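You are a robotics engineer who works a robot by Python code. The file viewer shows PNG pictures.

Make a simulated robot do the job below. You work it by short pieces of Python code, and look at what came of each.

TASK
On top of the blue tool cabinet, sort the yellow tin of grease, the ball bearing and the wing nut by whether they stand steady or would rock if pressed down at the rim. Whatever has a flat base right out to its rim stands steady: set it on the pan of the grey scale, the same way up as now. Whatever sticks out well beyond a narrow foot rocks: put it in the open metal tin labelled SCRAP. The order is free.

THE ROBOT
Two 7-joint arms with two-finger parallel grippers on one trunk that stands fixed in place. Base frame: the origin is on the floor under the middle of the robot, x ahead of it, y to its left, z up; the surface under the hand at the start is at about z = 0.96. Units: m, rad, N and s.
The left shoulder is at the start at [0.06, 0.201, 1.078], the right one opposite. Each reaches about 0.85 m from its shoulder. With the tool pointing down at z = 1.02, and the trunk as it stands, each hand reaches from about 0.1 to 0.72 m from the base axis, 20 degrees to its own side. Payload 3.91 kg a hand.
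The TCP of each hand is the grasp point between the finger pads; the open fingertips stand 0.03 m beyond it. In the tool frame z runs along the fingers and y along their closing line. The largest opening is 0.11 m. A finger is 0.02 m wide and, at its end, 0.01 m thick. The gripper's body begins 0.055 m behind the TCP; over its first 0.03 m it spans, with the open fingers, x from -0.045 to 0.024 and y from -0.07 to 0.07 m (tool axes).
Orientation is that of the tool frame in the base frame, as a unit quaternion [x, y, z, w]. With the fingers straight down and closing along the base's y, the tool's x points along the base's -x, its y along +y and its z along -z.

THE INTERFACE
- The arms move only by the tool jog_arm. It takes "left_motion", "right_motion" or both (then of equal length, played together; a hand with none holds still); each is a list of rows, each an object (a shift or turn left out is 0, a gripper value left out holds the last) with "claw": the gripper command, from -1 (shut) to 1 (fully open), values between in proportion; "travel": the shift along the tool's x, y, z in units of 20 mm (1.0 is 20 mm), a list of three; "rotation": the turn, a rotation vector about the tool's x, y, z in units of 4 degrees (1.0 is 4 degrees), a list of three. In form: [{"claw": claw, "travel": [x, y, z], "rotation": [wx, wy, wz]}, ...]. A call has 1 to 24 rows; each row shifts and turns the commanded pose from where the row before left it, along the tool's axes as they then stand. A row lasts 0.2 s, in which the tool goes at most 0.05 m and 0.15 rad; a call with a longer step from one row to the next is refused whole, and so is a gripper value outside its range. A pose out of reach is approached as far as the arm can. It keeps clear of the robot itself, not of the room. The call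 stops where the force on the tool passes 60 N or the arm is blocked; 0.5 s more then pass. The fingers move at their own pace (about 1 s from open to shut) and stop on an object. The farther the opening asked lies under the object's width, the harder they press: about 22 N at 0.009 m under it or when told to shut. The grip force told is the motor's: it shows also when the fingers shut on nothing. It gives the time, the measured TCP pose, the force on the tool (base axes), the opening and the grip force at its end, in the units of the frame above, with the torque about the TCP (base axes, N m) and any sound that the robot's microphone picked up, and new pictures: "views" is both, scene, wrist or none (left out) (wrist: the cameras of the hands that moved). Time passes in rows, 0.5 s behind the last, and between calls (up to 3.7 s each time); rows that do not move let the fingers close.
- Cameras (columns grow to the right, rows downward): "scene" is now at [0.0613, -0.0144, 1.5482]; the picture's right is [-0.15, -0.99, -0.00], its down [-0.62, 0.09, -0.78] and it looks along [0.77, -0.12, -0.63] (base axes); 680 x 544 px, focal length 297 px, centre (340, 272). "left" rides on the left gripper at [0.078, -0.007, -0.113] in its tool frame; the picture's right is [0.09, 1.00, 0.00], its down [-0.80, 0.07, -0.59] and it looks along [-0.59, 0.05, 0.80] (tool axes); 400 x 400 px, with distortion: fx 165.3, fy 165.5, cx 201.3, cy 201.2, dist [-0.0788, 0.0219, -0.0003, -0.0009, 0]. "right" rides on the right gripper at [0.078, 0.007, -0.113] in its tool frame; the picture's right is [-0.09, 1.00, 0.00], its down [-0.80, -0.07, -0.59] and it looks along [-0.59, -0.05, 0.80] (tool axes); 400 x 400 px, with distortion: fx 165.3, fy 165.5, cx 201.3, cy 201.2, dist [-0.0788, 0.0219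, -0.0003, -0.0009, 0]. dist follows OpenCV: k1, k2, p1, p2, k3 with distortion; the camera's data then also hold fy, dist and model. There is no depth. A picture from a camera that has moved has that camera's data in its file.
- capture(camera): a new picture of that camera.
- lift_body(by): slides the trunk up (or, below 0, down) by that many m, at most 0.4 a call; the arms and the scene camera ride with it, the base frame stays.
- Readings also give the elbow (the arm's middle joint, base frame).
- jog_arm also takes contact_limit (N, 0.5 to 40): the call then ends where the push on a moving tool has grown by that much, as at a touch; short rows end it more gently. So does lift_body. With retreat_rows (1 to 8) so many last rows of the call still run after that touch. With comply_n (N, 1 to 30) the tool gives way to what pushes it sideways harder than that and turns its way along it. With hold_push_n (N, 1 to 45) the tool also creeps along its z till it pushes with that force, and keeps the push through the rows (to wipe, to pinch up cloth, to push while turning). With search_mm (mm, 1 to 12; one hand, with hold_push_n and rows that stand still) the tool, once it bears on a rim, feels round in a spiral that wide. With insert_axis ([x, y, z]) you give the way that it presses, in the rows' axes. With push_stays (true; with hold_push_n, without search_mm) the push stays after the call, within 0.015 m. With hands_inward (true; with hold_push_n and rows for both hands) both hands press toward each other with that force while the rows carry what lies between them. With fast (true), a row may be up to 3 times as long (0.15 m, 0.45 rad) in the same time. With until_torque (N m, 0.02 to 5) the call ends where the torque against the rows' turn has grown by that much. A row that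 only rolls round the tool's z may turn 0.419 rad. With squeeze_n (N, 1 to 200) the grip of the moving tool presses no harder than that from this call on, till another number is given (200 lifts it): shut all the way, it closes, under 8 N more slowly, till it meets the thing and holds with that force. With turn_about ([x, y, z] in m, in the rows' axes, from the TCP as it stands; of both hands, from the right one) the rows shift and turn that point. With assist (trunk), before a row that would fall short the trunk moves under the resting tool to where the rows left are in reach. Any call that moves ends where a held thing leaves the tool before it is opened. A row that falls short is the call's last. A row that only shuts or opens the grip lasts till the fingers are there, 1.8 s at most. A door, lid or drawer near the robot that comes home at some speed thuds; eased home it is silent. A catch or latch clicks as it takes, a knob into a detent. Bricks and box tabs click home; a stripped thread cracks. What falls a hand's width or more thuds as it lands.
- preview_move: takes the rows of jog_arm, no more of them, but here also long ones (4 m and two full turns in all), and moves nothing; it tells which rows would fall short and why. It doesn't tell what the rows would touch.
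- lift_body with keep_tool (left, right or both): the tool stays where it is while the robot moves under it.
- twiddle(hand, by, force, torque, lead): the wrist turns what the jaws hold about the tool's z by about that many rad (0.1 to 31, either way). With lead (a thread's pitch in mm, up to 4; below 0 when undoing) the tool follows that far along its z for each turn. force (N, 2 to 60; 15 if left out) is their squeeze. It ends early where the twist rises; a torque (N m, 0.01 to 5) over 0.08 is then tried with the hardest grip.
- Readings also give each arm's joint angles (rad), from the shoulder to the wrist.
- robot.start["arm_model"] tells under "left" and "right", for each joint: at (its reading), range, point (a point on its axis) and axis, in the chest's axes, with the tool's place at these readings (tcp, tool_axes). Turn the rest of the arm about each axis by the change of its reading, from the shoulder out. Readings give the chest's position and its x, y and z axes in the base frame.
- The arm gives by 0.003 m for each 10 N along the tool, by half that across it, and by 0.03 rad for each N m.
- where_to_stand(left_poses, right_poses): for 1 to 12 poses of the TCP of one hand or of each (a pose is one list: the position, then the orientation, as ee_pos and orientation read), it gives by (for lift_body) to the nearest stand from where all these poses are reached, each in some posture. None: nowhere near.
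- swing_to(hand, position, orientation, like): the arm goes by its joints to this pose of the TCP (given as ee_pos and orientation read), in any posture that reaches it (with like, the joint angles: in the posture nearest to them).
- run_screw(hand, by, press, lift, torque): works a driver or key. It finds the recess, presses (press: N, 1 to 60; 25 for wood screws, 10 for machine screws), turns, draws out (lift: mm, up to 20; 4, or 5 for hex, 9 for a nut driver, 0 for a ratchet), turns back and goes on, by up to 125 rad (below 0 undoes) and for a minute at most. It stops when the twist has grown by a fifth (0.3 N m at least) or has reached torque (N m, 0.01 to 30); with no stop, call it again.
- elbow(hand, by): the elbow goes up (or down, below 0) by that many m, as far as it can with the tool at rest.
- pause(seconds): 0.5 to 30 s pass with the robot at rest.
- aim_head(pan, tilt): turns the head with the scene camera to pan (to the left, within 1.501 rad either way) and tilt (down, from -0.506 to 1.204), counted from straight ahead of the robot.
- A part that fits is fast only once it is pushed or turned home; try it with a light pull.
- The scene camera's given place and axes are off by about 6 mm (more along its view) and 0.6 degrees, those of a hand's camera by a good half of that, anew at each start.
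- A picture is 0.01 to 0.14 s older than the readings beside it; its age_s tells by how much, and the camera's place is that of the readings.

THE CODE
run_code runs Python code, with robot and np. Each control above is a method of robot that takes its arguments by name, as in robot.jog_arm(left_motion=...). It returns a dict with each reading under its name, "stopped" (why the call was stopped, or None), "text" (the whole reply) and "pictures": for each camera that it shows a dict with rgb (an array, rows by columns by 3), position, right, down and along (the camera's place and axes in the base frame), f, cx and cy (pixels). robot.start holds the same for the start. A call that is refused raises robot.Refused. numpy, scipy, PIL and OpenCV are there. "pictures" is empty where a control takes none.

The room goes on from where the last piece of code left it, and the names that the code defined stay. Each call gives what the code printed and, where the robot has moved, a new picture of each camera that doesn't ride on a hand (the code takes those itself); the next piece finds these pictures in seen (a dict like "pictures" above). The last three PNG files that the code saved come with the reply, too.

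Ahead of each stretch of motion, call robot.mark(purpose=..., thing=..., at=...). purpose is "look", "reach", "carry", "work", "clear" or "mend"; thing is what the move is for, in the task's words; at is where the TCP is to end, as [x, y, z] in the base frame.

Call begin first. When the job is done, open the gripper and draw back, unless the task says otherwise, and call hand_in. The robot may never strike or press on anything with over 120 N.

Request:
begin()

```text
The code runs in /workdir/runs/start0.
time: 0.0
left_ee_pos: [0.3786, -0.0011, 1.2366]
left_orientation: [0.0, 1.0, -0.001, 0.0]
left_force: [0.7, -0.3, -0.1]
left_ft_torque: [0.0, -0.01, -0.02]
left_opening: 0.1099
left_grasp_force: 0.0
left_joint angles: [-0.436, 0.45, 0.531, 1.274, -0.429, 1.756, 0.935]
left_elbow: [0.1936, 0.2485, 1.3865]
right_ee_pos: [0.3453, -0.2827, 1.3131]
right_orientation: [0.0, 1.0, 0.0, -0.001]
right_force: [-0.6, 1.1, 0.2]
right_ft_torque: [0.01, 0.03, -0.02]
right_opening: 0.11
right_grasp_force: 0.0
right_joint angles: [-0.014, -0.003, 0.244, 1.237, -0.368, 1.976, 0.124]
right_elbow: [0.0575, -0.3193, 1.3957]
trunk travel left (down, up): [-0.522, 0.068]
chest position: [0.0005, -0.0003, 1.0772]
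chest axes: [[1.0, -0.0002, -0.0013], [0.0002, 1.0, 0.0006], [0.0013, -0.0006, 1.0]]
head pan, tilt: [-0.15, 0.681]
at 0 s; pictures: scene
```

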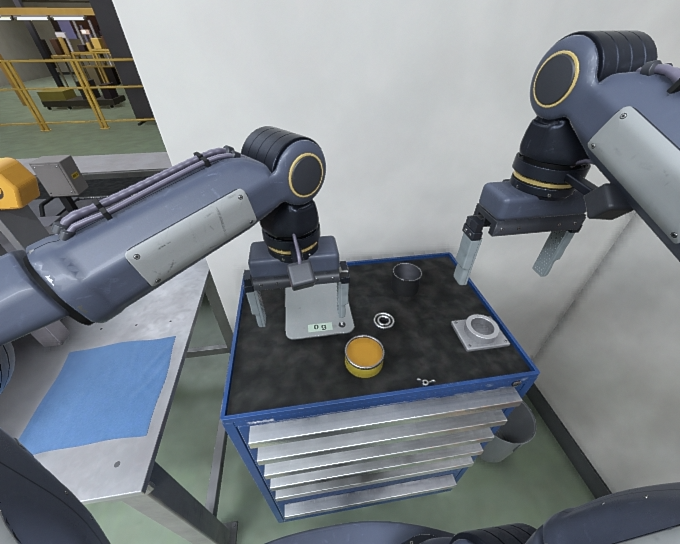

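```python
from PIL import Image
import cv2
print(robot.start.keys())
pics={}
for c in ['scene','left','right']:
    r=robot.capture(camera=c)
    p=r['pictures'][c]; pics[c]=p
    print(c,{k:(v if k!='rgb' else v.shape) for k,v in p.items()})
def up(p,name,box=None,s=3):
    im=Image.fromarray(p['rgb'])
    if box: im=im.crop(box)
    im=im.resize((int(im.width*s),int(im.height*s)),Image.LANCZOS); im.save(name)
up(pics['scene'],'s.png',(210,230,550,440),4)
up(pics['left'],'l.png',s=2.5)
up(pics['right'],'r.png',s=2.5)
print(robot.start['arm_model'])
```

```text
dict_keys(['stopped', 'text', 'time', 'left_ee_pos', 'left_orientation', 'left_force', 'left_ft_torque', 'left_opening', 'left_grasp_force', 'left_joint angles', 'left_elbow', 'right_ee_pos', 'right_orientation', 'right_force', 'right_ft_torque', 'right_opening', 'right_grasp_force', 'right_joint angles', 'right_elbow', 'trunk travel left (down, up)', 'chest position', 'chest axes', 'head pan, tilt', 'pictures', 'arm_model'])
scene {'position': array([ 0.0613, -0.0144,  1.5482]), 'right': array([-1.495e-01, -9.888e-01, -4.000e-04]), 'down': array([-0.6228,  0.0945, -0.7766]), 'along': array([ 0.7679, -0.1159, -0.63  ]), 'f': 296.8, 'cx': 340.0, 'cy': 272.0, 'age_s': 0.045, 'rgb': (544, 680, 3)}
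left {'position': array([ 0.2991, -0.0078,  1.3511]), 'right': array([-0.0884,  0.9961, -0.0014]), 'down': array([0.8012, 0.072 , 0.594 ]), 'along': array([ 0.5919,  0.0514, -0.8044]), 'f': 165.3, 'cx': 201.3, 'cy': 201.2, 'fy': 165.5, 'dist': array([-0.0788,  0.0219, -0.0003, -0.0009,  0.    ]), 'model': 'radial', 'age_s': 0.022, 'rgb': (400, 400, 3)}
right {'position': array([ 0.2657, -0.2764,  1.4238]), 'right': array([9.090e-02, 9.959e-01, 5.000e-04]), 'down': array([ 0.8009, -0.0733,  0.5943]), 'along': array([ 0.5918, -0.0536, -0.8043]), 'f': 165.3, 'cx': 201.3, 'cy': 201.2, 'fy': 165.5, 'dist': array([-0.0788,  0.0219, -0.0003, -0.0009,  0.    ]), 'model': 'radial', 'age_s': 0.043, 'rgb': (400, 400, 3)}
{'left': {'at': [-0.43581, 0.45117, 0.53128, 1.27392, -0.42987, 1.75615, 0.93497], 'range': [[-2.25147, 2.25147], [-1.46608, 2.05949], [-2.56563, 2.56563], [0.03491, 2.6529], [-2.86234, 2.86234], [-2.00713, 2.00713], [-3.00197, 3.00197]], 'point': [[0.0588, 0.1468, -0.151], [0.0586, 0.202, 0.0002], [0.0985, 0.2159, 0.0923], [0.1918, 0.2481, 0.3074], [0.25, 0.1692, 0.3261], [0.3738, 0.0015, 0.3658], [0.374, 0.0014, 0.2958]], 'axis': [[-0.0012, 0.3435, 0.9392], [0.4225, 0.8514, -0.3108], [-0.3941, -0.1363, -0.9089], [0.7778, 0.4774, -0.4088], [-0.5835, 0.7902, -0.1872], [0.8044, 0.5941, 0.0007], [-0.0024, 0.002, 1.0]], 'slides': [False, False, False, False, False, False, False], 'tcp': [0.3743, 0.0011, 0.1608], 'tool_axes': [[-1.0, -0.0004, -0.0024], [-0.0004, 1.0, -0.002], [0.0024, -0.002, -1.0]]}, 'right': {'at': [-0.01326, -0.00419, 0.24522, 1.23709, -0.36757, 1.97571, 0.12392], 'range': [[-2.25147, 2.25147], [-1.46608, 2.05949], [-2.56563, 2.56563], [0.03491, 2.6529], [-2.86234, 2.86234], [-2.00713, 2.00713], [-3.00197, 3.00197]], 'point': [[0.0588, -0.1457, -0.1508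], [0.0586, -0.2008, 0.0004], [0.058, -0.2355, 0.0957], [0.0567, -0.3165, 0.318], [0.1477, -0.3052, 0.3575], [0.3411, -0.2811, 0.4413], [0.3412, -0.2811, 0.3713]], 'axis': [[0.0012, 0.3424, -0.9396], [-0.0137, 0.9395, 0.3423], [-0.0055, -0.3424, 0.9396], [-0.2561, 0.9087, 0.3297], [0.9115, 0.1135, 0.3953], [-0.1233, 0.9924, -0.0005], [0.0016, -0.0003, -1.0]], 'slides': [False, False, False, False, False, False, False], 'tcp': [0.3415, -0.2812, 0.2363], 'tool_axes': [[-1.0, 0.0003, -0.0016], [0.0003, 1.0, -0.0003], [0.0016, -0.0003, -1.0]]}}
at 0 s; pictures: s.png, l.png, r.png
```

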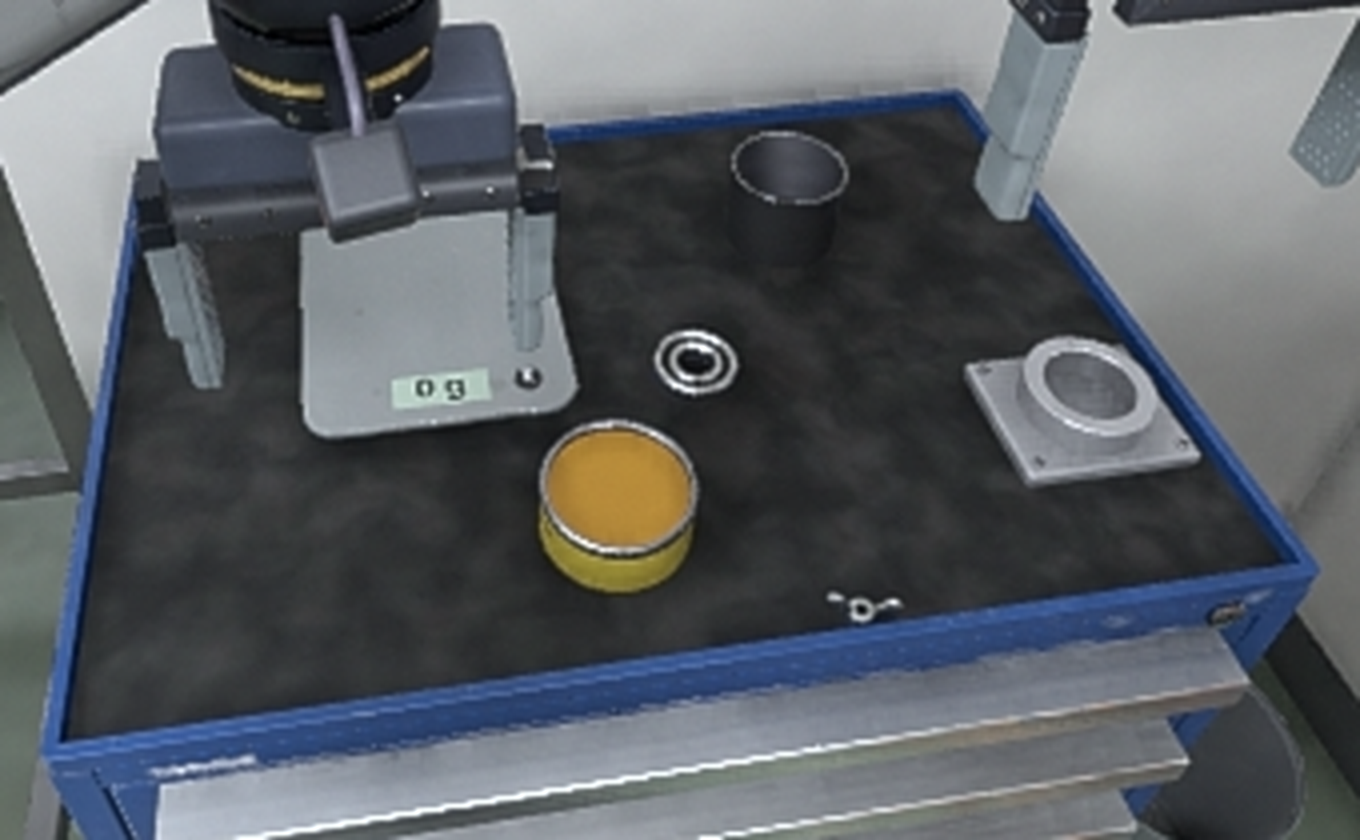

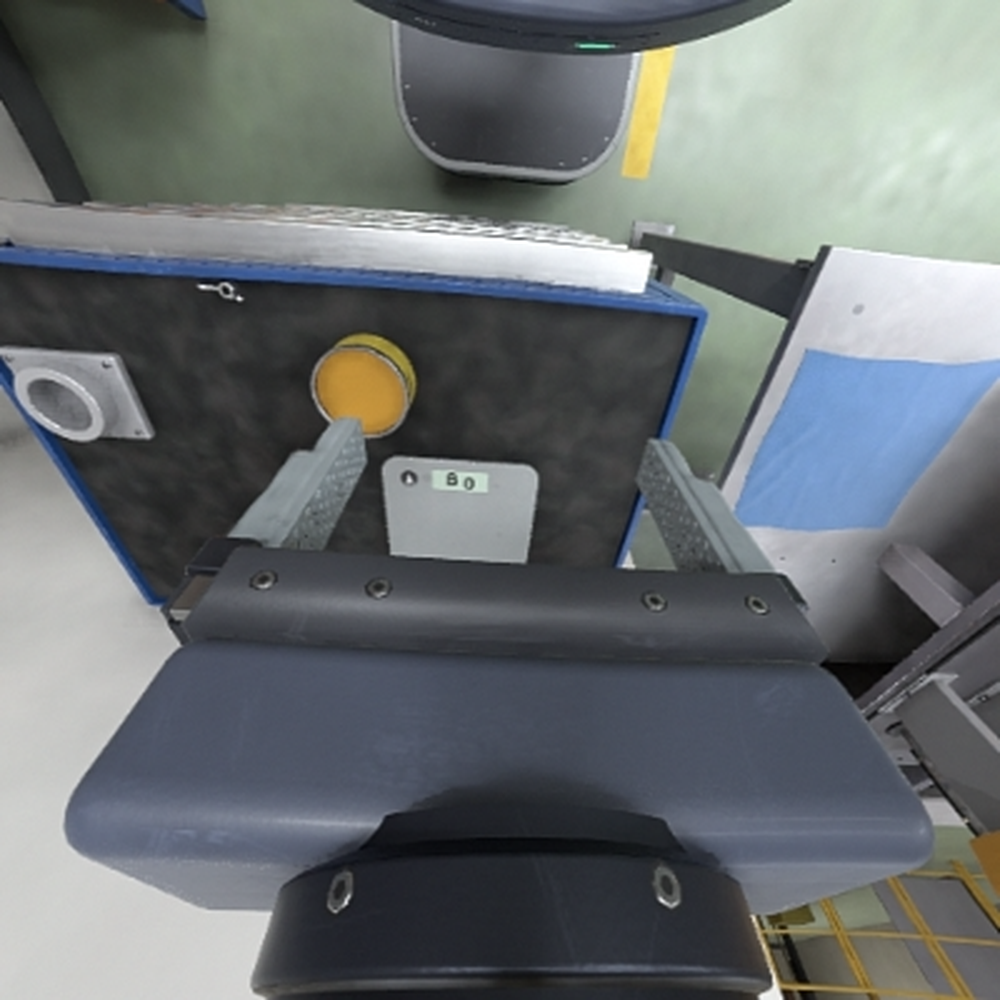

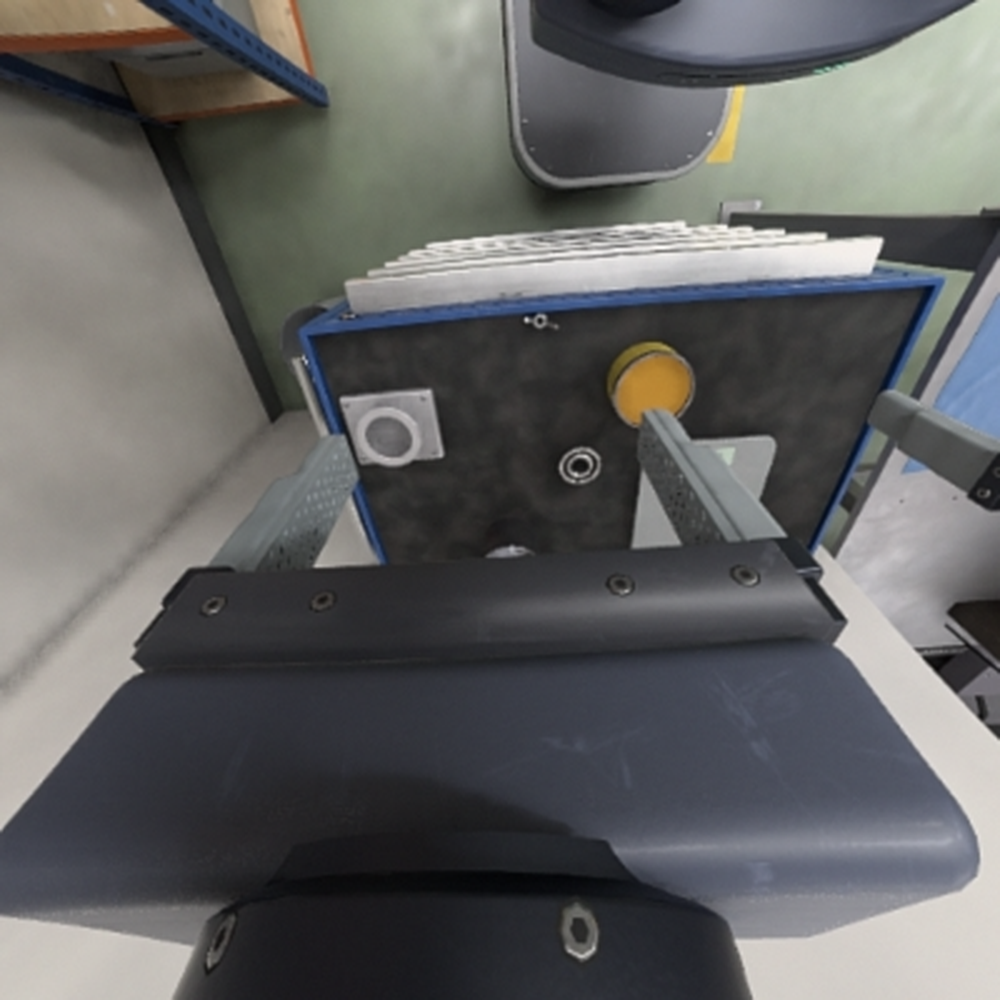

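```python
def ray(p,u,v):
    if 'dist' in p:
        K=np.array([[p['f'],0,p['cx']],[0,p['fy'],p['cy']],[0,0,1]])
        x,y=cv2.undistortPointsIter(np.array([[[u,v]]],float),K,np.array(p['dist']),None,None,(3,100,1e-9))[0,0]
    else:
        x,y=(u-p['cx'])/p['f'],(v-p['cy'])/p['f']
    d=p['along']+x*p['right']+y*p['down']
    return np.array(p['position']),d/np.linalg.norm(d)
def hit(p,u,v,z):
    o,d=ray(p,u,v); return o+d*(z-o[2])/d[2]
def proj(p,P):
    P=np.atleast_2d(P)-p['position']
    z=P@p['along'];x=P@p['right']/z;y=P@p['down']/z
    if 'dist' in p:
        k1,k2,p1,p2,k3=p['dist'];r2=x*x+y*y;s=1+k1*r2+k2*r2*r2+k3*r2**3
        x,y=x*s+2*p1*x*y+p2*(r2+2*x*x),y*s+p1*(r2+2*y*y)+2*p2*x*y
    return np.c_[x*p['f']+p['cx'],y*p.get('fy',p['f'])+p['cy']]
def tri(*obs):
    A=np.zeros((3,3));b=np.zeros(3);R=[]
    for p,u,v in obs:
        o,d=ray(p,u,v);M=np.eye(3)-np.outer(d,d);A+=M;b+=M@o;R.append((o,M))
    X=np.linalg.solve(A,b)
    return X.round(4),[round(float(np.linalg.norm(M@(X-o))),4) for o,M in R]
def avg(c,n=8):
    L=[robot.capture(camera=c)['pictures'][c] for i in range(n)]
    p=dict(L[-1]); p['rgb']=np.mean([q['rgb'] for q in L],0).round().astype(np.uint8); return p
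def crop(p,name,box,s=8,gamma=1.0,step=10):
    from PIL import ImageDraw
    a=(255*(p['rgb']/255.)**gamma).astype(np.uint8)
    im=Image.fromarray(a).crop(box); im=im.resize((im.width*s,im.height*s),Image.BICUBIC)
    d=ImageDraw.Draw(im)
    for u in range((box[0]//step+1)*step,box[2],step):
        X=(u-box[0]+.5)*s; d.line([X,0,X,8],fill=(255,0,0)); d.text((X+2,8),str(u),fill=(255,0,0))
    for v in range((box[1]//step+1)*step,box[3],step):
        Y=(v-box[1]+.5)*s; d.line([0,Y,8,Y],fill=(255,0,0)); d.text((10,Y-4),str(v),fill=(255,0,0))
    if name: im.save(name)
    return im
S0=avg('scene');L0=avg('left');R0=avg('right')
print(robot.capture(camera='scene')['text'])
crop(S0,'a.png',(335,250,455,400),8,0.6)
crop(L0,'b.png',(70,100,230,230),7,0.8)
crop(R0,'c.png',(180,110,320,230),8,0.8)
print('nut',tri((S0,425,381.8),(L0,90,115.7),(R0,215.5,128)))
print('grease',tri((S0,364.3,351.3),(L0,144.5,156),(R0,261.5,155.5)))
print('bearing',tri((S0,383.7,320),(R0,231.5,186)))
```

```text
taken
nut (array([ 0.3733, -0.2465,  0.9636]), [0.0029, 0.0018, 0.0046])
grease (array([ 0.4466, -0.1263,  0.9944]), [0.0037, 0.0022, 0.0036])
bearing (array([ 0.5514, -0.2033,  0.97  ]), [0.0029, 0.0029])
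at 0 s; pictures: a.png, b.png, c.png
```

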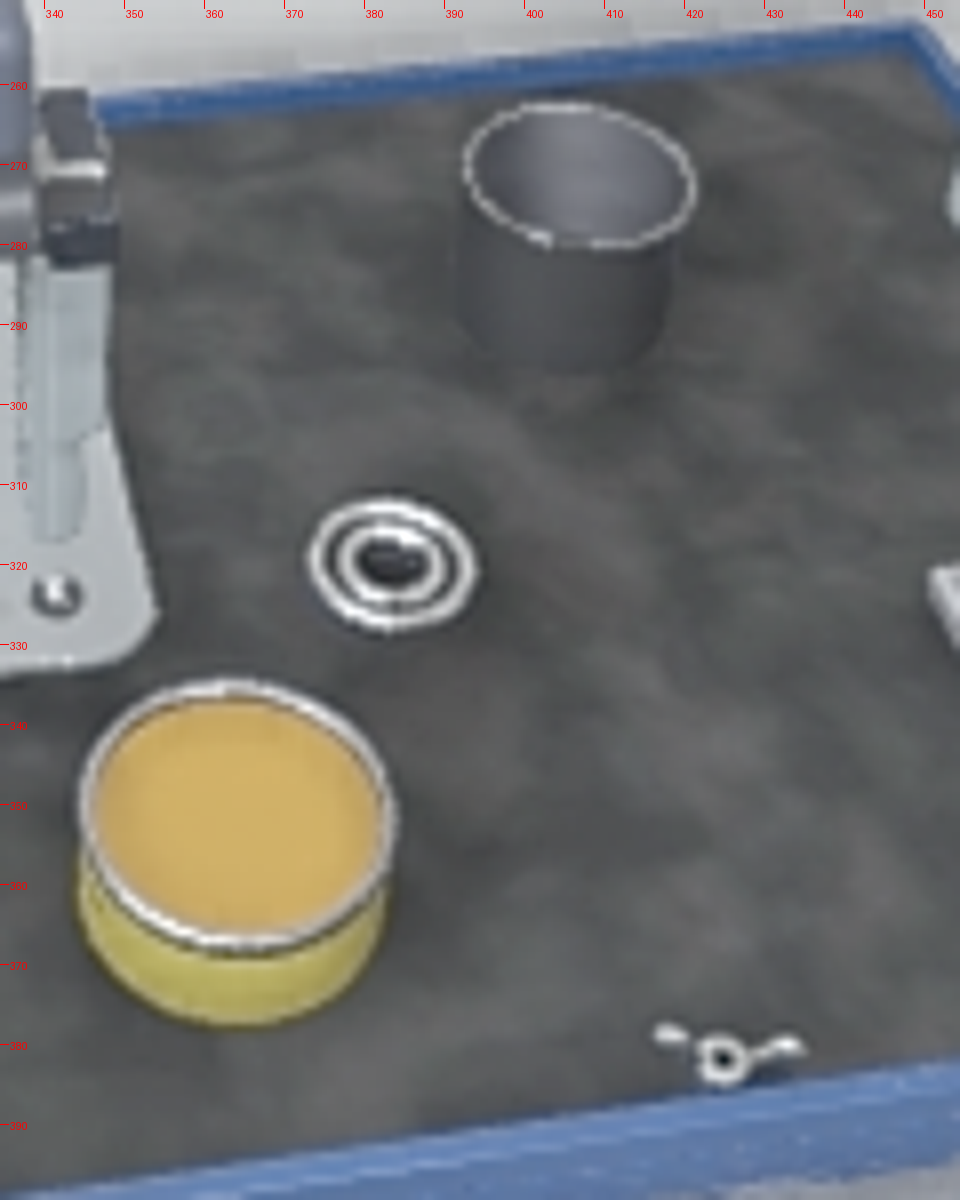

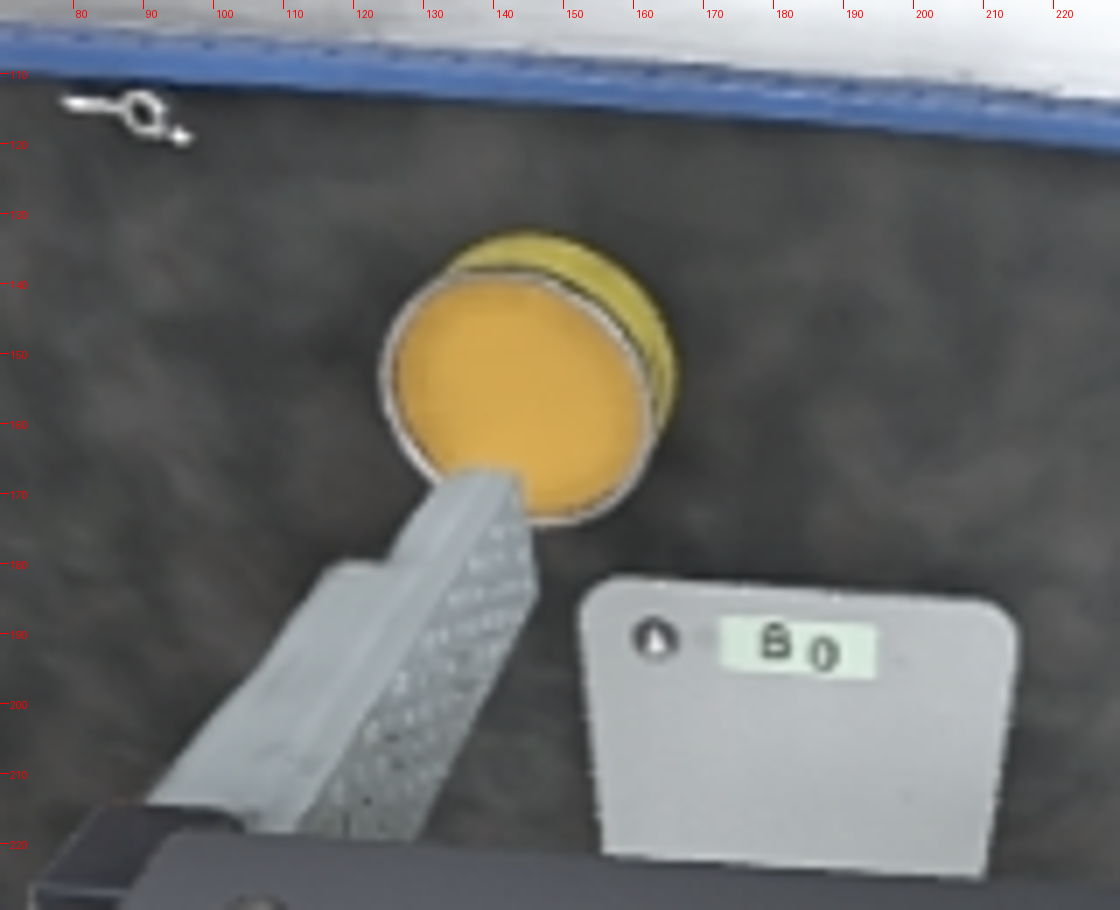

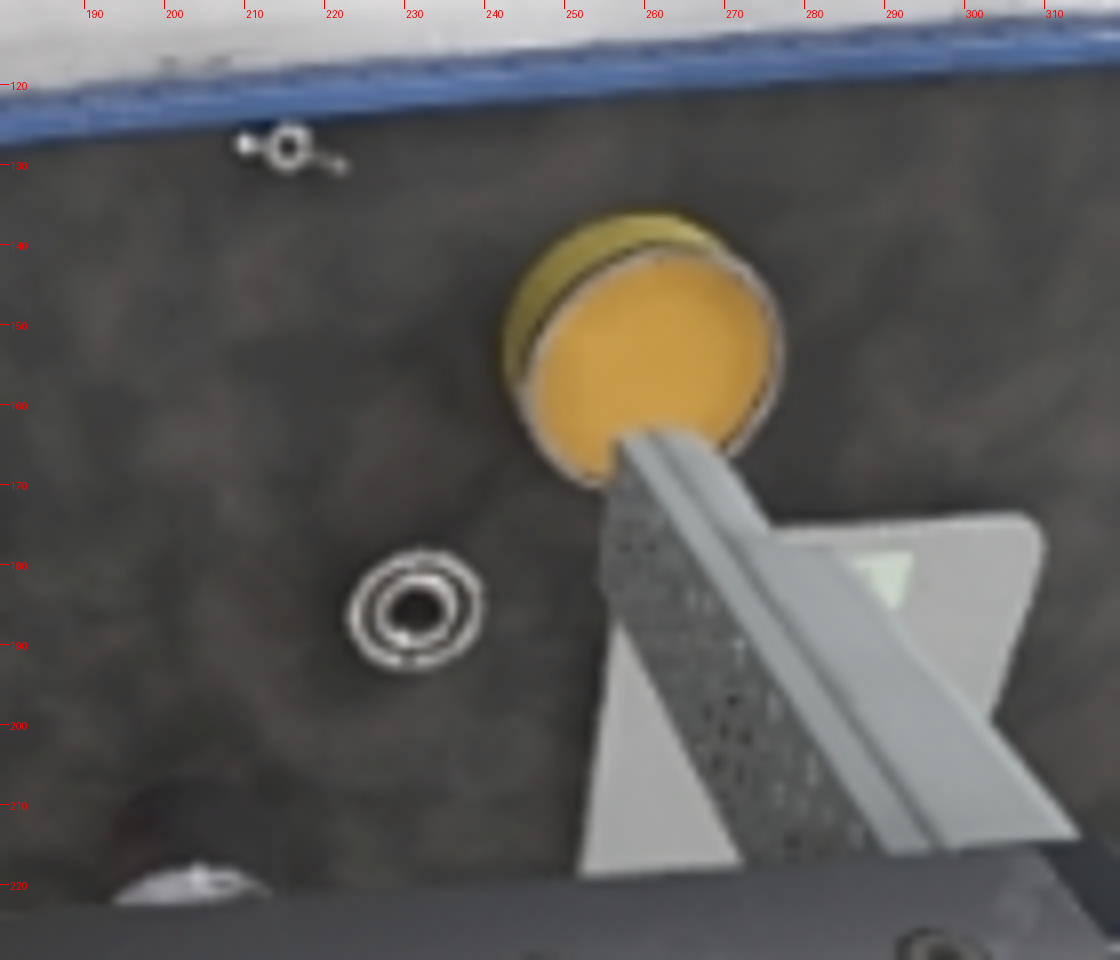

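```python
np.set_printoptions(precision=4,suppress=True)
print('nut hub',tri((S0,424.8,381.7),(L0,89.7,115.3),(R0,215.4,127.7)),tri((L0,89.7,115.3),(R0,215.4,127.7)))
print('wing L',tri((S0,418,378.6),(L0,95.3,118.6),(R0,221.6,130)))
print('wing R',tri((S0,432.7,380.1),(L0,80.3,114),(R0,210,127.3)))
print('grease',tri((S0,364.3,351.2),(L0,143.5,156.3),(R0,261,155.5)),tri((L0,143.5,156.3),(R0,261,155.5)))
print('bearing',tri((S0,383.5,319.9),(R0,231.4,185.6)))
print('button',tri((S0,341.5,324),(L0,163,190.5)))
print('disp',tri((S0,307.5,324),(L0,194.3,196.5)))
for nm,pts,z in [('grease',[(344.5,350),(384.2,352),(363,334),(365,368.2)],0.997),('bearing',[(373,319),(394.2,320.7),(383,311.6),(384,328.3)],0.972),('scrap',[(392.6,270),(421.3,273),(405,262.3),(409,280.2)],1.035),('scrapbase',[(405,296),(392,287),(417.5,289)],0.958),('grbase',[(364.5,377.7)],0.958)]:
    print(nm,[hit(S0,u,v,z) for u,v in pts])
crop(S0,'a.png',(215,240,365,430),6,0.7)
crop(S0,'b.png',(405,300,545,410),8,0.7)
crop(R0,'c.png',(110,110,240,230),8,0.7)
```

```text
nut hub (array([ 0.3726, -0.2463,  0.9644]), [0.0035, 0.0016, 0.0049]) (array([ 0.3719, -0.2479,  0.9598]), [0.0029, 0.0029])
wing L (array([ 0.3774, -0.2311,  0.9724]), [0.0033, 0.0013, 0.0044])
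wing R (array([ 0.3689, -0.2608,  0.9732]), [0.0035, 0.002, 0.0054])
grease (array([ 0.4469, -0.1275,  0.9947]), [0.0034, 0.0014, 0.0041]) (array([ 0.4469, -0.1275,  0.9902]), [0.0022, 0.0022])
bearing (array([ 0.551 , -0.2032,  0.9697]), [0.0038, 0.0038])
button (array([ 0.543 , -0.0895,  0.986 ]), [0.0017, 0.0017])
disp (array([ 0.5426, -0.0064,  1.0021]), [0.0016, 0.0016])
grease [array([ 0.4591, -0.0845,  0.997 ]), array([ 0.4407, -0.1705,  0.997 ]), array([ 0.497 , -0.1346,  0.997 ]), array([ 0.4073, -0.1198,  0.997 ])]
bearing [array([ 0.5607, -0.1758,  0.972 ]), array([ 0.5469, -0.2281,  0.972 ]), array([ 0.5821, -0.208 ,  0.972 ]), array([ 0.5265, -0.1957,  0.972 ])]
scrap [array([ 0.6737, -0.254 ,  1.035 ]), array([ 0.6492, -0.3278,  1.035 ]), array([ 0.7025, -0.2992,  1.035 ]), array([ 0.6252, -0.2847,  1.035 ])]
scrapbase [array([ 0.6446, -0.2911,  0.958 ]), array([ 0.6876, -0.2651,  0.958 ]), array([ 0.6678, -0.337 ,  0.958 ])]
grbase [array([ 0.4088, -0.1211,  0.958 ])]
at 0 s; pictures: a.png, b.png, c.png
```

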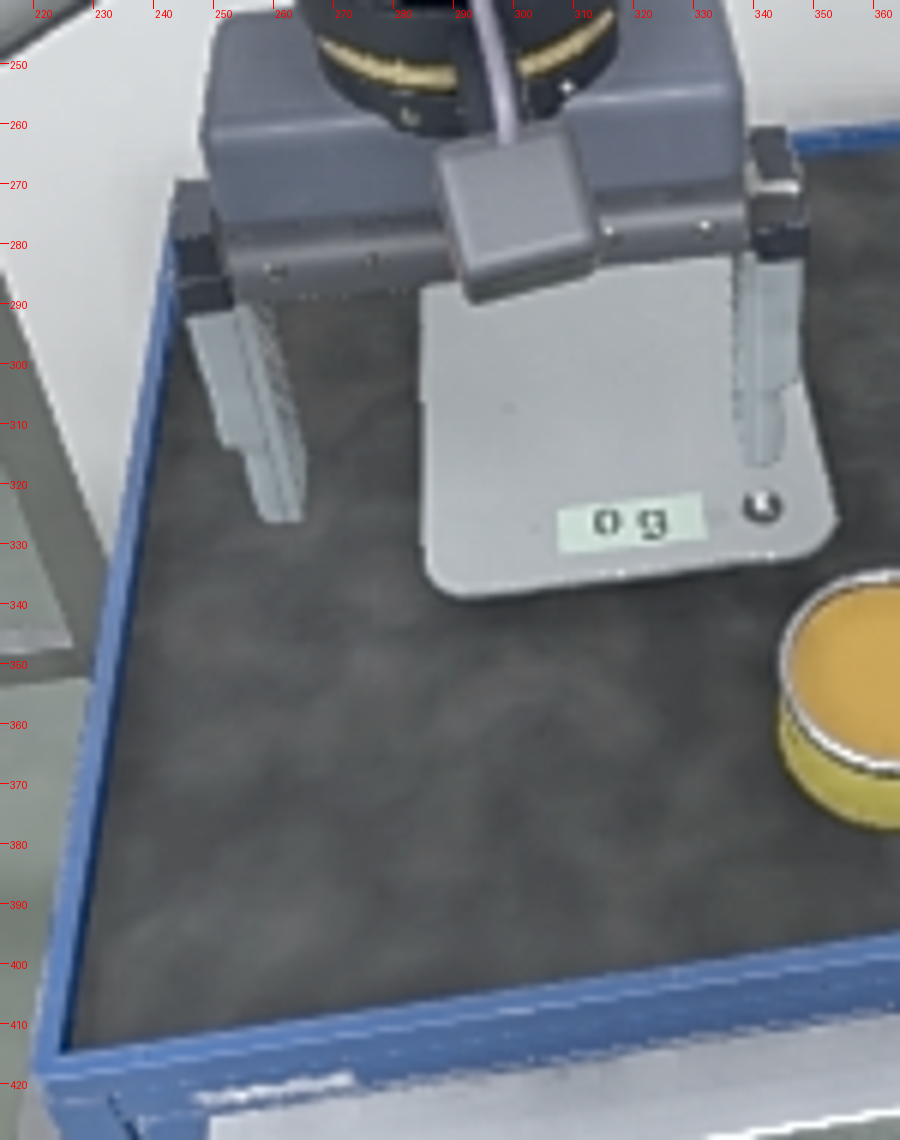

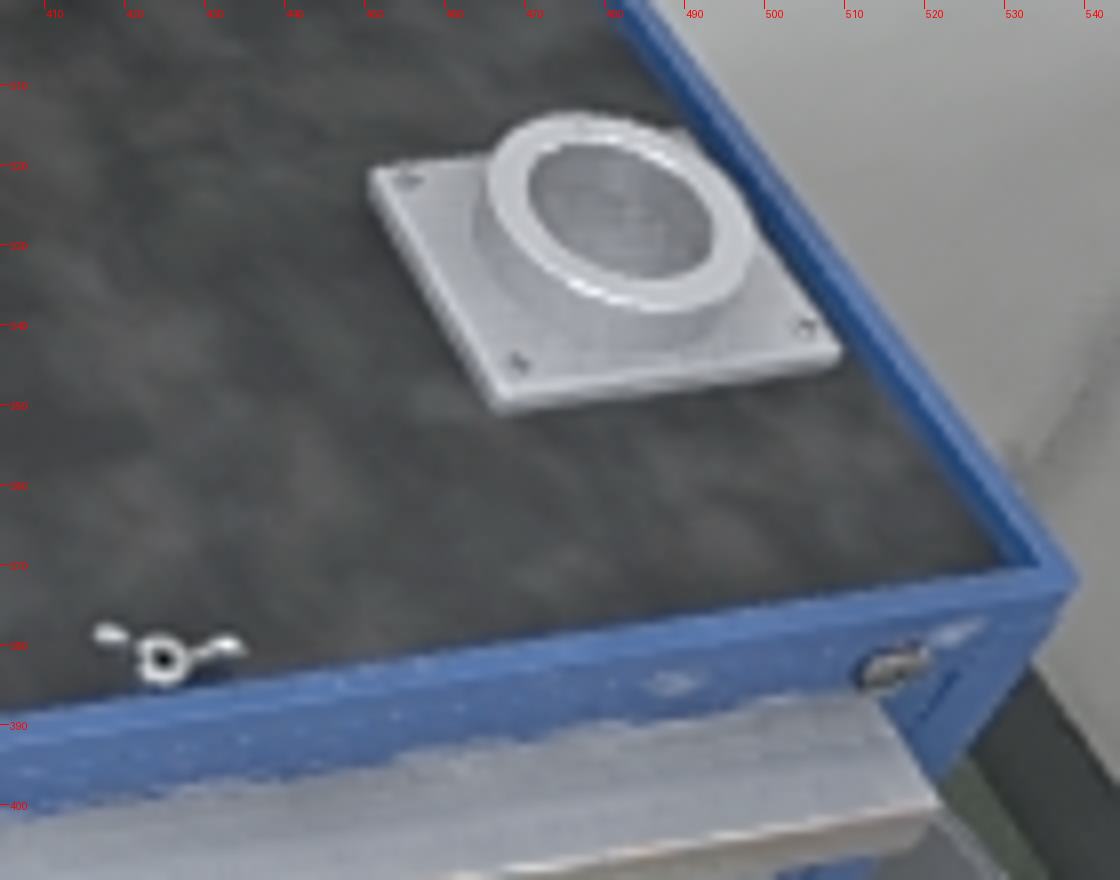

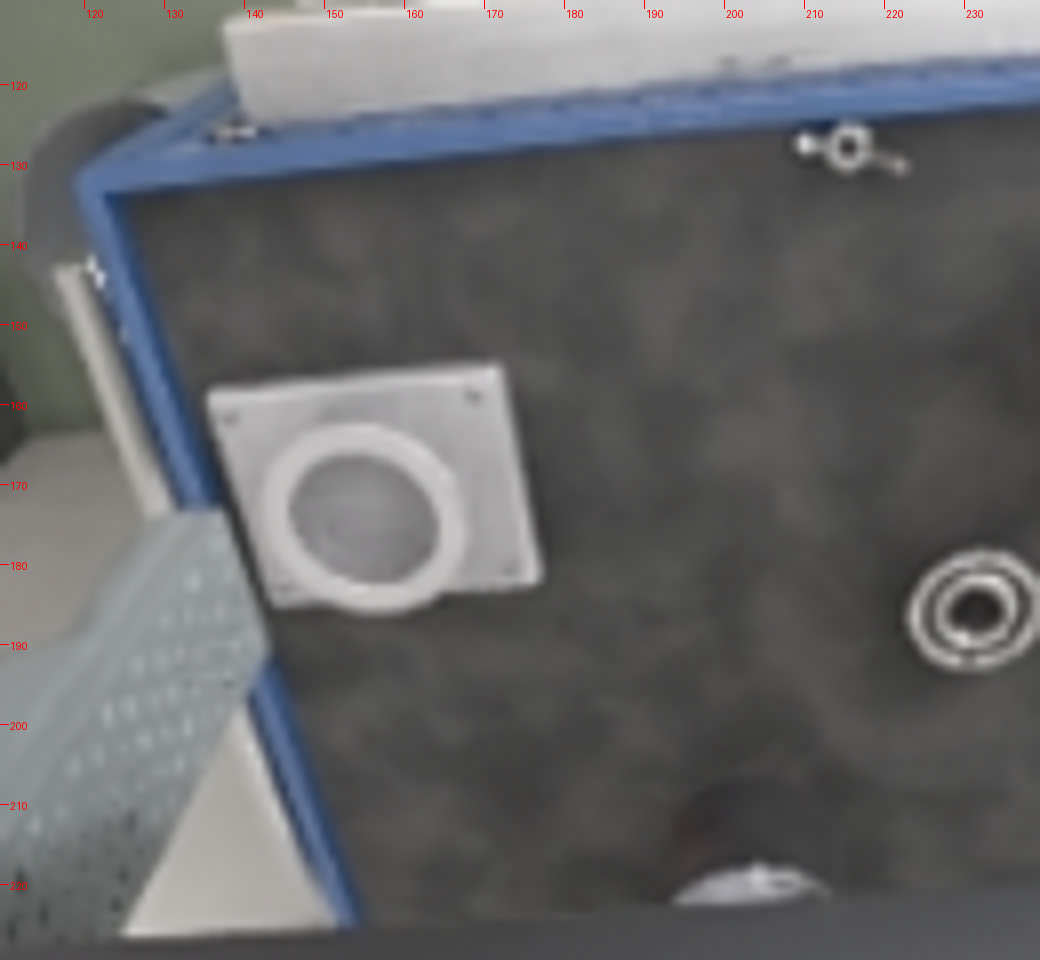

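```python
from scipy.spatial.transform import Rotation as Rot, Slerp
from scipy.interpolate import CubicSpline, PchipInterpolator
state=dict(robot.start)
RD=Rot.from_quat([0,1,0,0])
def ori(yaw=0,tilt=0,tdir=None):
    # yaw about base z (deg); tilt: fingers lean outward toward heading tdir (deg)
    R=Rot.from_euler('z',yaw,degrees=True)*RD
    if tilt:
        a=np.radians(yaw if tdir is None else tdir)
        R=Rot.from_rotvec(np.radians(tilt)*np.array([np.sin(a),-np.cos(a),0]))*R
    return R
def pose(h): return np.array(state[h+'_ee_pos'],float),Rot.from_quat(state[h+'_orientation'])
def rows_from(p0,R0_,P,Rs,claw):
    rows=[];p,R=p0,R0_
    for i,(q,Q) in enumerate(zip(P,Rs)):
        r={'travel':(R.inv().apply(q-p)/0.02).tolist(),'rotation':((R.inv()*Q).as_rotvec()/np.radians(4)).tolist()}
        if claw is not None and claw[i] is not None: r['claw']=float(claw[i])
        rows.append(r);p,R=q,Q
    return rows
def cl(w): return float(np.clip(w/0.055-1,-1,1))
def path(h,wps,R1=None,v=0.16,n=None,claw=None,rspan=(0,1),blend=0.04,start=None):
    p0,Ra=start or pose(h)
    R1=Ra if R1 is None else R1
    W=[p0]+[np.array(w,float) for w in wps]
    pts=[W[0]]
    for i in range(1,len(W)-1):
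        a,b,c=W[i-1],W[i],W[i+1]
        la,lc=np.linalg.norm(a-b),np.linalg.norm(c-b)
        A=b+(a-b)/la*min(blend,la*.5);C=b+(c-b)/lc*min(blend,lc*.5)
        for t in np.linspace(0,1,12): pts.append((1-t)**2*A+2*t*(1-t)*b+t*t*C)
    pts.append(W[-1]);pts=np.array(pts)
    s=np.r_[0,np.cumsum(np.linalg.norm(np.diff(pts,axis=0),axis=1)+1e-9)]
    ang=(Ra.inv()*R1).magnitude()
    if n is None: n=int(min(24,max(3,np.ceil(s[-1]/v/0.2)+1,np.ceil(ang/(rspan[1]-rspan[0])/0.085))))
    t=np.arange(1,n+1)/n; e=0.25*t+0.75*(3*t*t-2*t**3)
    P=np.c_[[np.interp(e*s[-1],s,pts[:,k]) for k in range(3)]].T
    u=np.clip((t-rspan[0])/(rspan[1]-rspan[0]),0,1);u=np.clip(0.25*u+0.75*(3*u*u-2*u**3),0,1)
    Rs=Slerp([0,1],Rot.concatenate([Ra,R1]))(u)
    return rows_from(p0,Ra,P,Rs,[claw]*n)
def show(r,h):
    print('t',r['time'],'stopped',r['stopped'])
    for k in ['ee_pos','orientation','force','ft_torque','opening','grasp_force','joint angles','elbow']: print(' ',h,k,r[h+'_'+k])
    for l in r['text'].splitlines():
        if not l.startswith(('left_','right_','time','chest axes','head')): print('  |',l)
def go(h,rows,**k):
    r=robot.jog_arm(**{h+'_motion':rows},**k); state.update(r); show(r,h); return r
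print('lip FR',tri((S0,534,370),(R0,122.5,133.5)))
print('lip FL',tri((S0,224.5,415),(L0,279.5,126),(R0,374,114)))
print('lip near nut',hit(S0,425,385.8,0.97),hit(R0,215.4,124.4,0.97),hit(L0,89.7,110.8,0.97))
print('scale',[hit(S0,u,v,0.982) for u,v in [(285,339.5),(355,331),(284.5,287),(348,303)]])
print(robot.preview_move(left_motion=path('left',[[0.447,-0.127,1.07]],ori(0)))['text'])
for tgt in [[0.68,-0.01,1.03],[0.68,-0.01,1.07]]:
    print(robot.preview_move(left_motion=path('left',[tgt],ori(0)))['text'])
for tgt in [[0.67,-0.295,1.04],[0.67,-0.295,1.10]]:
    print(robot.preview_move(right_motion=path('right',[tgt],ori(-15)))['text'])
```

```text
lip FR (array([ 0.358 , -0.4895,  0.9765]), [0.0046, 0.0046])
lip FL (array([0.3612, 0.1666, 0.9716]), [0.002, 0.0028, 0.0021])
lip near nut [ 0.3643 -0.2405  0.97  ] [ 0.3585 -0.2481  0.97  ] [ 0.3639 -0.2396  0.97  ]
scale [array([0.5204, 0.048 , 0.982 ]), array([ 0.5208, -0.1206,  0.982 ]), array([0.7081, 0.048 , 0.982 ]), array([ 0.6177, -0.12  ,  0.982 ])]
every row is in reach
left hand would fall short: row 12, 13 (row 12: joint 4 at its end (1 is at the shoulder); short by 0.02 m and 0.0 rad; no clear posture reaches the last pose from here; it does with the tool turned by [0.0, -0.524, 0.0] rad about the base axes; with assist the robot looks for a place from which the rows are in reach)
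left hand would fall short: row 10, 11, 12 (row 10: joint 4 at its end (1 is at the shoulder); short by 0.014 m and 0.0 rad; no clear posture reaches the last pose from here; it does with the tool turned by [0.0, -0.524, 0.0] rad about the base axes; with assist the robot looks for a place from which the rows are in reach)
every row is in reach
right hand would fall short: row 14 (row 14: joint 4 at its end (1 is at the shoulder); short by 0.008 m and 0.0 rad; the last pose is in reach with the trunk moved by 0.05 m; with assist the robot looks for a place from which the rows are in reach)
at 0 s; pictures: scene
```

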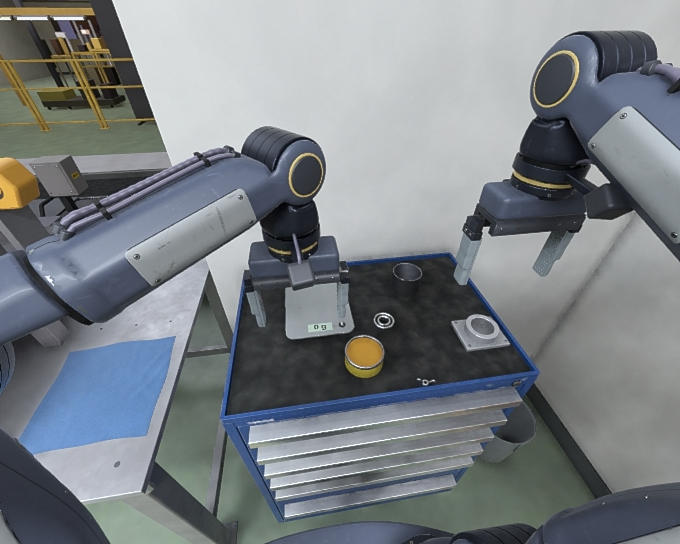

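```python
for tgt in [[0.68,-0.01,1.02],[0.68,-0.01,1.07]]:
    print(robot.preview_move(left_motion=path('left',[tgt],ori(0,15)))['text'])
rows=path('left',[[0.428,-0.127,1.062]],ori(0,15),claw=1)
t=robot.preview_move(left_motion=rows)['text'];print(t)
if t.startswith('every'):
    robot.mark(purpose='reach',thing='yellow tin of grease',at=[0.444,-0.127,0.997])
    go('left',rows)
    L1=avg('left');S1=avg('scene')
    crop(L1,'a.png',(60,60,340,260),4,0.8,20)
    crop(S1,'b.png',(220,230,460,420),5,0.8,20)
```

```text
every row is in reach
every row is in reach
every row is in reach
t 2.9 stopped None
  left ee_pos [0.4275, -0.1255, 1.0644]
  left orientation [-0.003, 0.991, 0.001, 0.13]
  left force [0.0, 0.2, -0.3]
  left ft_torque [-0.01, 0.0, -0.02]
  left opening 0.1099
  left grasp_force 0.0
  left joint angles [-0.614, 0.792, 0.407, 1.44, -0.764, 1.208, 1.26]
  left elbow [0.2565, 0.1501, 1.3504]
  | left joints allow a turn about the tool's z of: [4.363, -2.967]
  | trunk travel left (down, up): [-0.522, 0.068]
  | chest position: [0.0006, -0.0007, 1.0769]
at 3 s; pictures: scene, a.png, b.png
```

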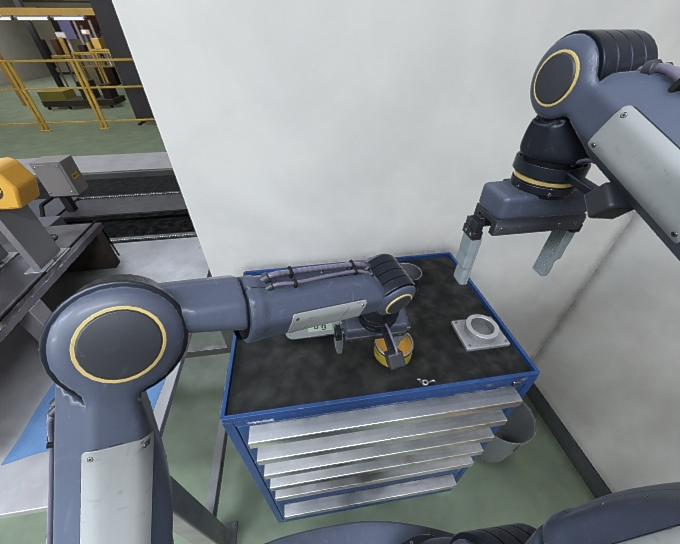

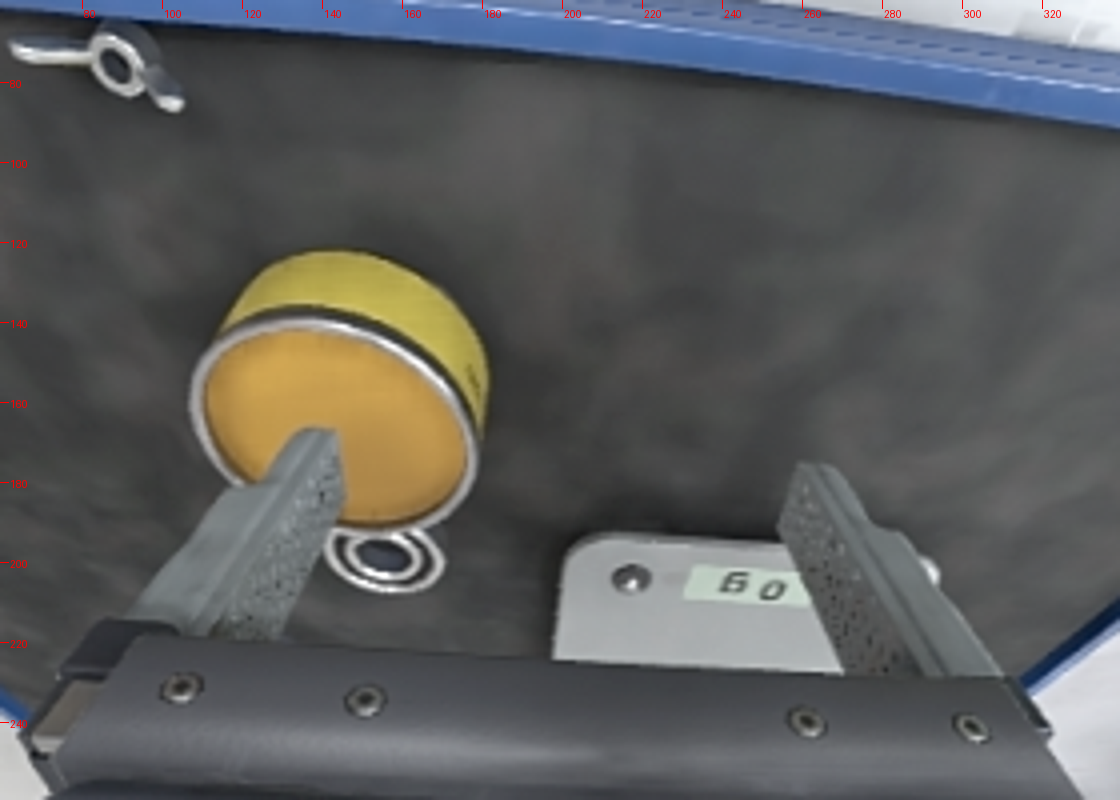

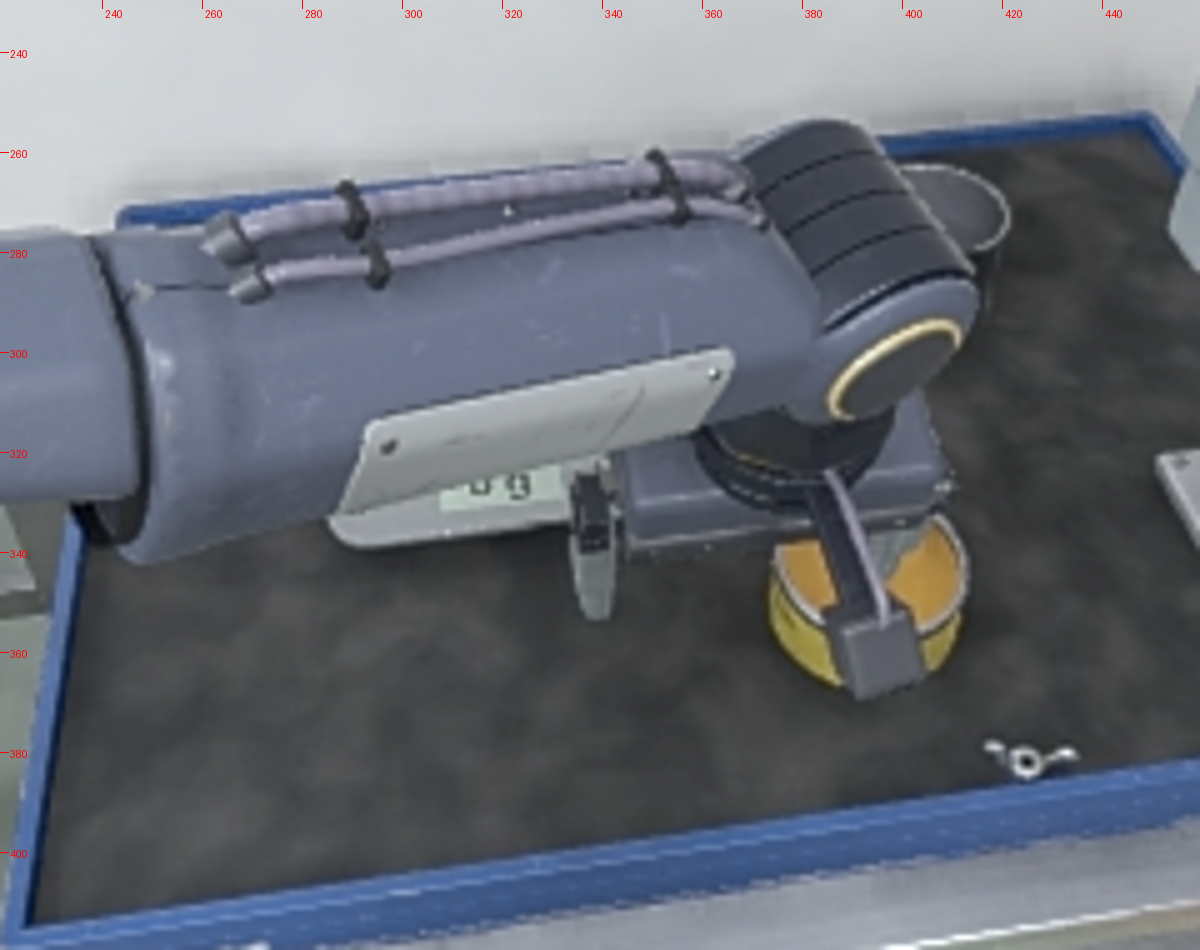

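```python
R1=avg('right');L1b=avg('left')
print(np.abs(L1b['rgb'].astype(int)-L1['rgb']).mean())
from scipy.optimize import least_squares
from scipy.ndimage import map_coordinates
def circ(c,r,n=180):
    a=np.linspace(0,2*np.pi,n,endpoint=False); return np.c_[c[0]+r*np.cos(a),c[1]+r*np.sin(a),np.full(n,c[2])]
def overlay(p,name,box,s,curves,gamma=0.8,step=10):
    from PIL import ImageDraw
    im=crop(p,None,box,s,gamma,step);d=ImageDraw.Draw(im)
    for C in curves:
        for u,v in proj(p,C):
            X,Y=(u-box[0]+.5)*s,(v-box[1]+.5)*s; d.ellipse([X-1,Y-1,X+1,Y+1],fill=(255,0,0))
    im.save(name)
print(tri((L1,143,165),(S1,393.5,343)))
print('nut',tri((L1,88.7,75.3),(L0,89.7,115.3),(S0,424.8,381.7),(R0,215.4,127.7)))
print('bearing',tri((L1,155,198),(S0,383.5,319.9),(R0,231.4,185.6)))
print('button',tri((L1,217,203.5),(S0,341.5,324),(L0,163,190.5)))
crop(L1,'a.png',(95,110,205,220),9,0.8)
crop(R1,'b.png',(170,110,310,230),8,0.8)
crop(L1,'c.png',(45,40,135,110),12,0.7)
```

```text
0.427175
(array([ 0.4798, -0.2066,  0.9712]), [0.0, 0.0])
nut (array([ 0.3738, -0.2464,  0.9631]), [0.0026, 0.0004, 0.0029, 0.0058])
bearing (array([ 0.552 , -0.2017,  0.9697]), [0.0034, 0.0027, 0.0053])
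button (array([ 0.5479, -0.0904,  0.9786]), [0.0014, 0.0025, 0.0011])
at 3 s; pictures: a.png, b.png, c.png
```

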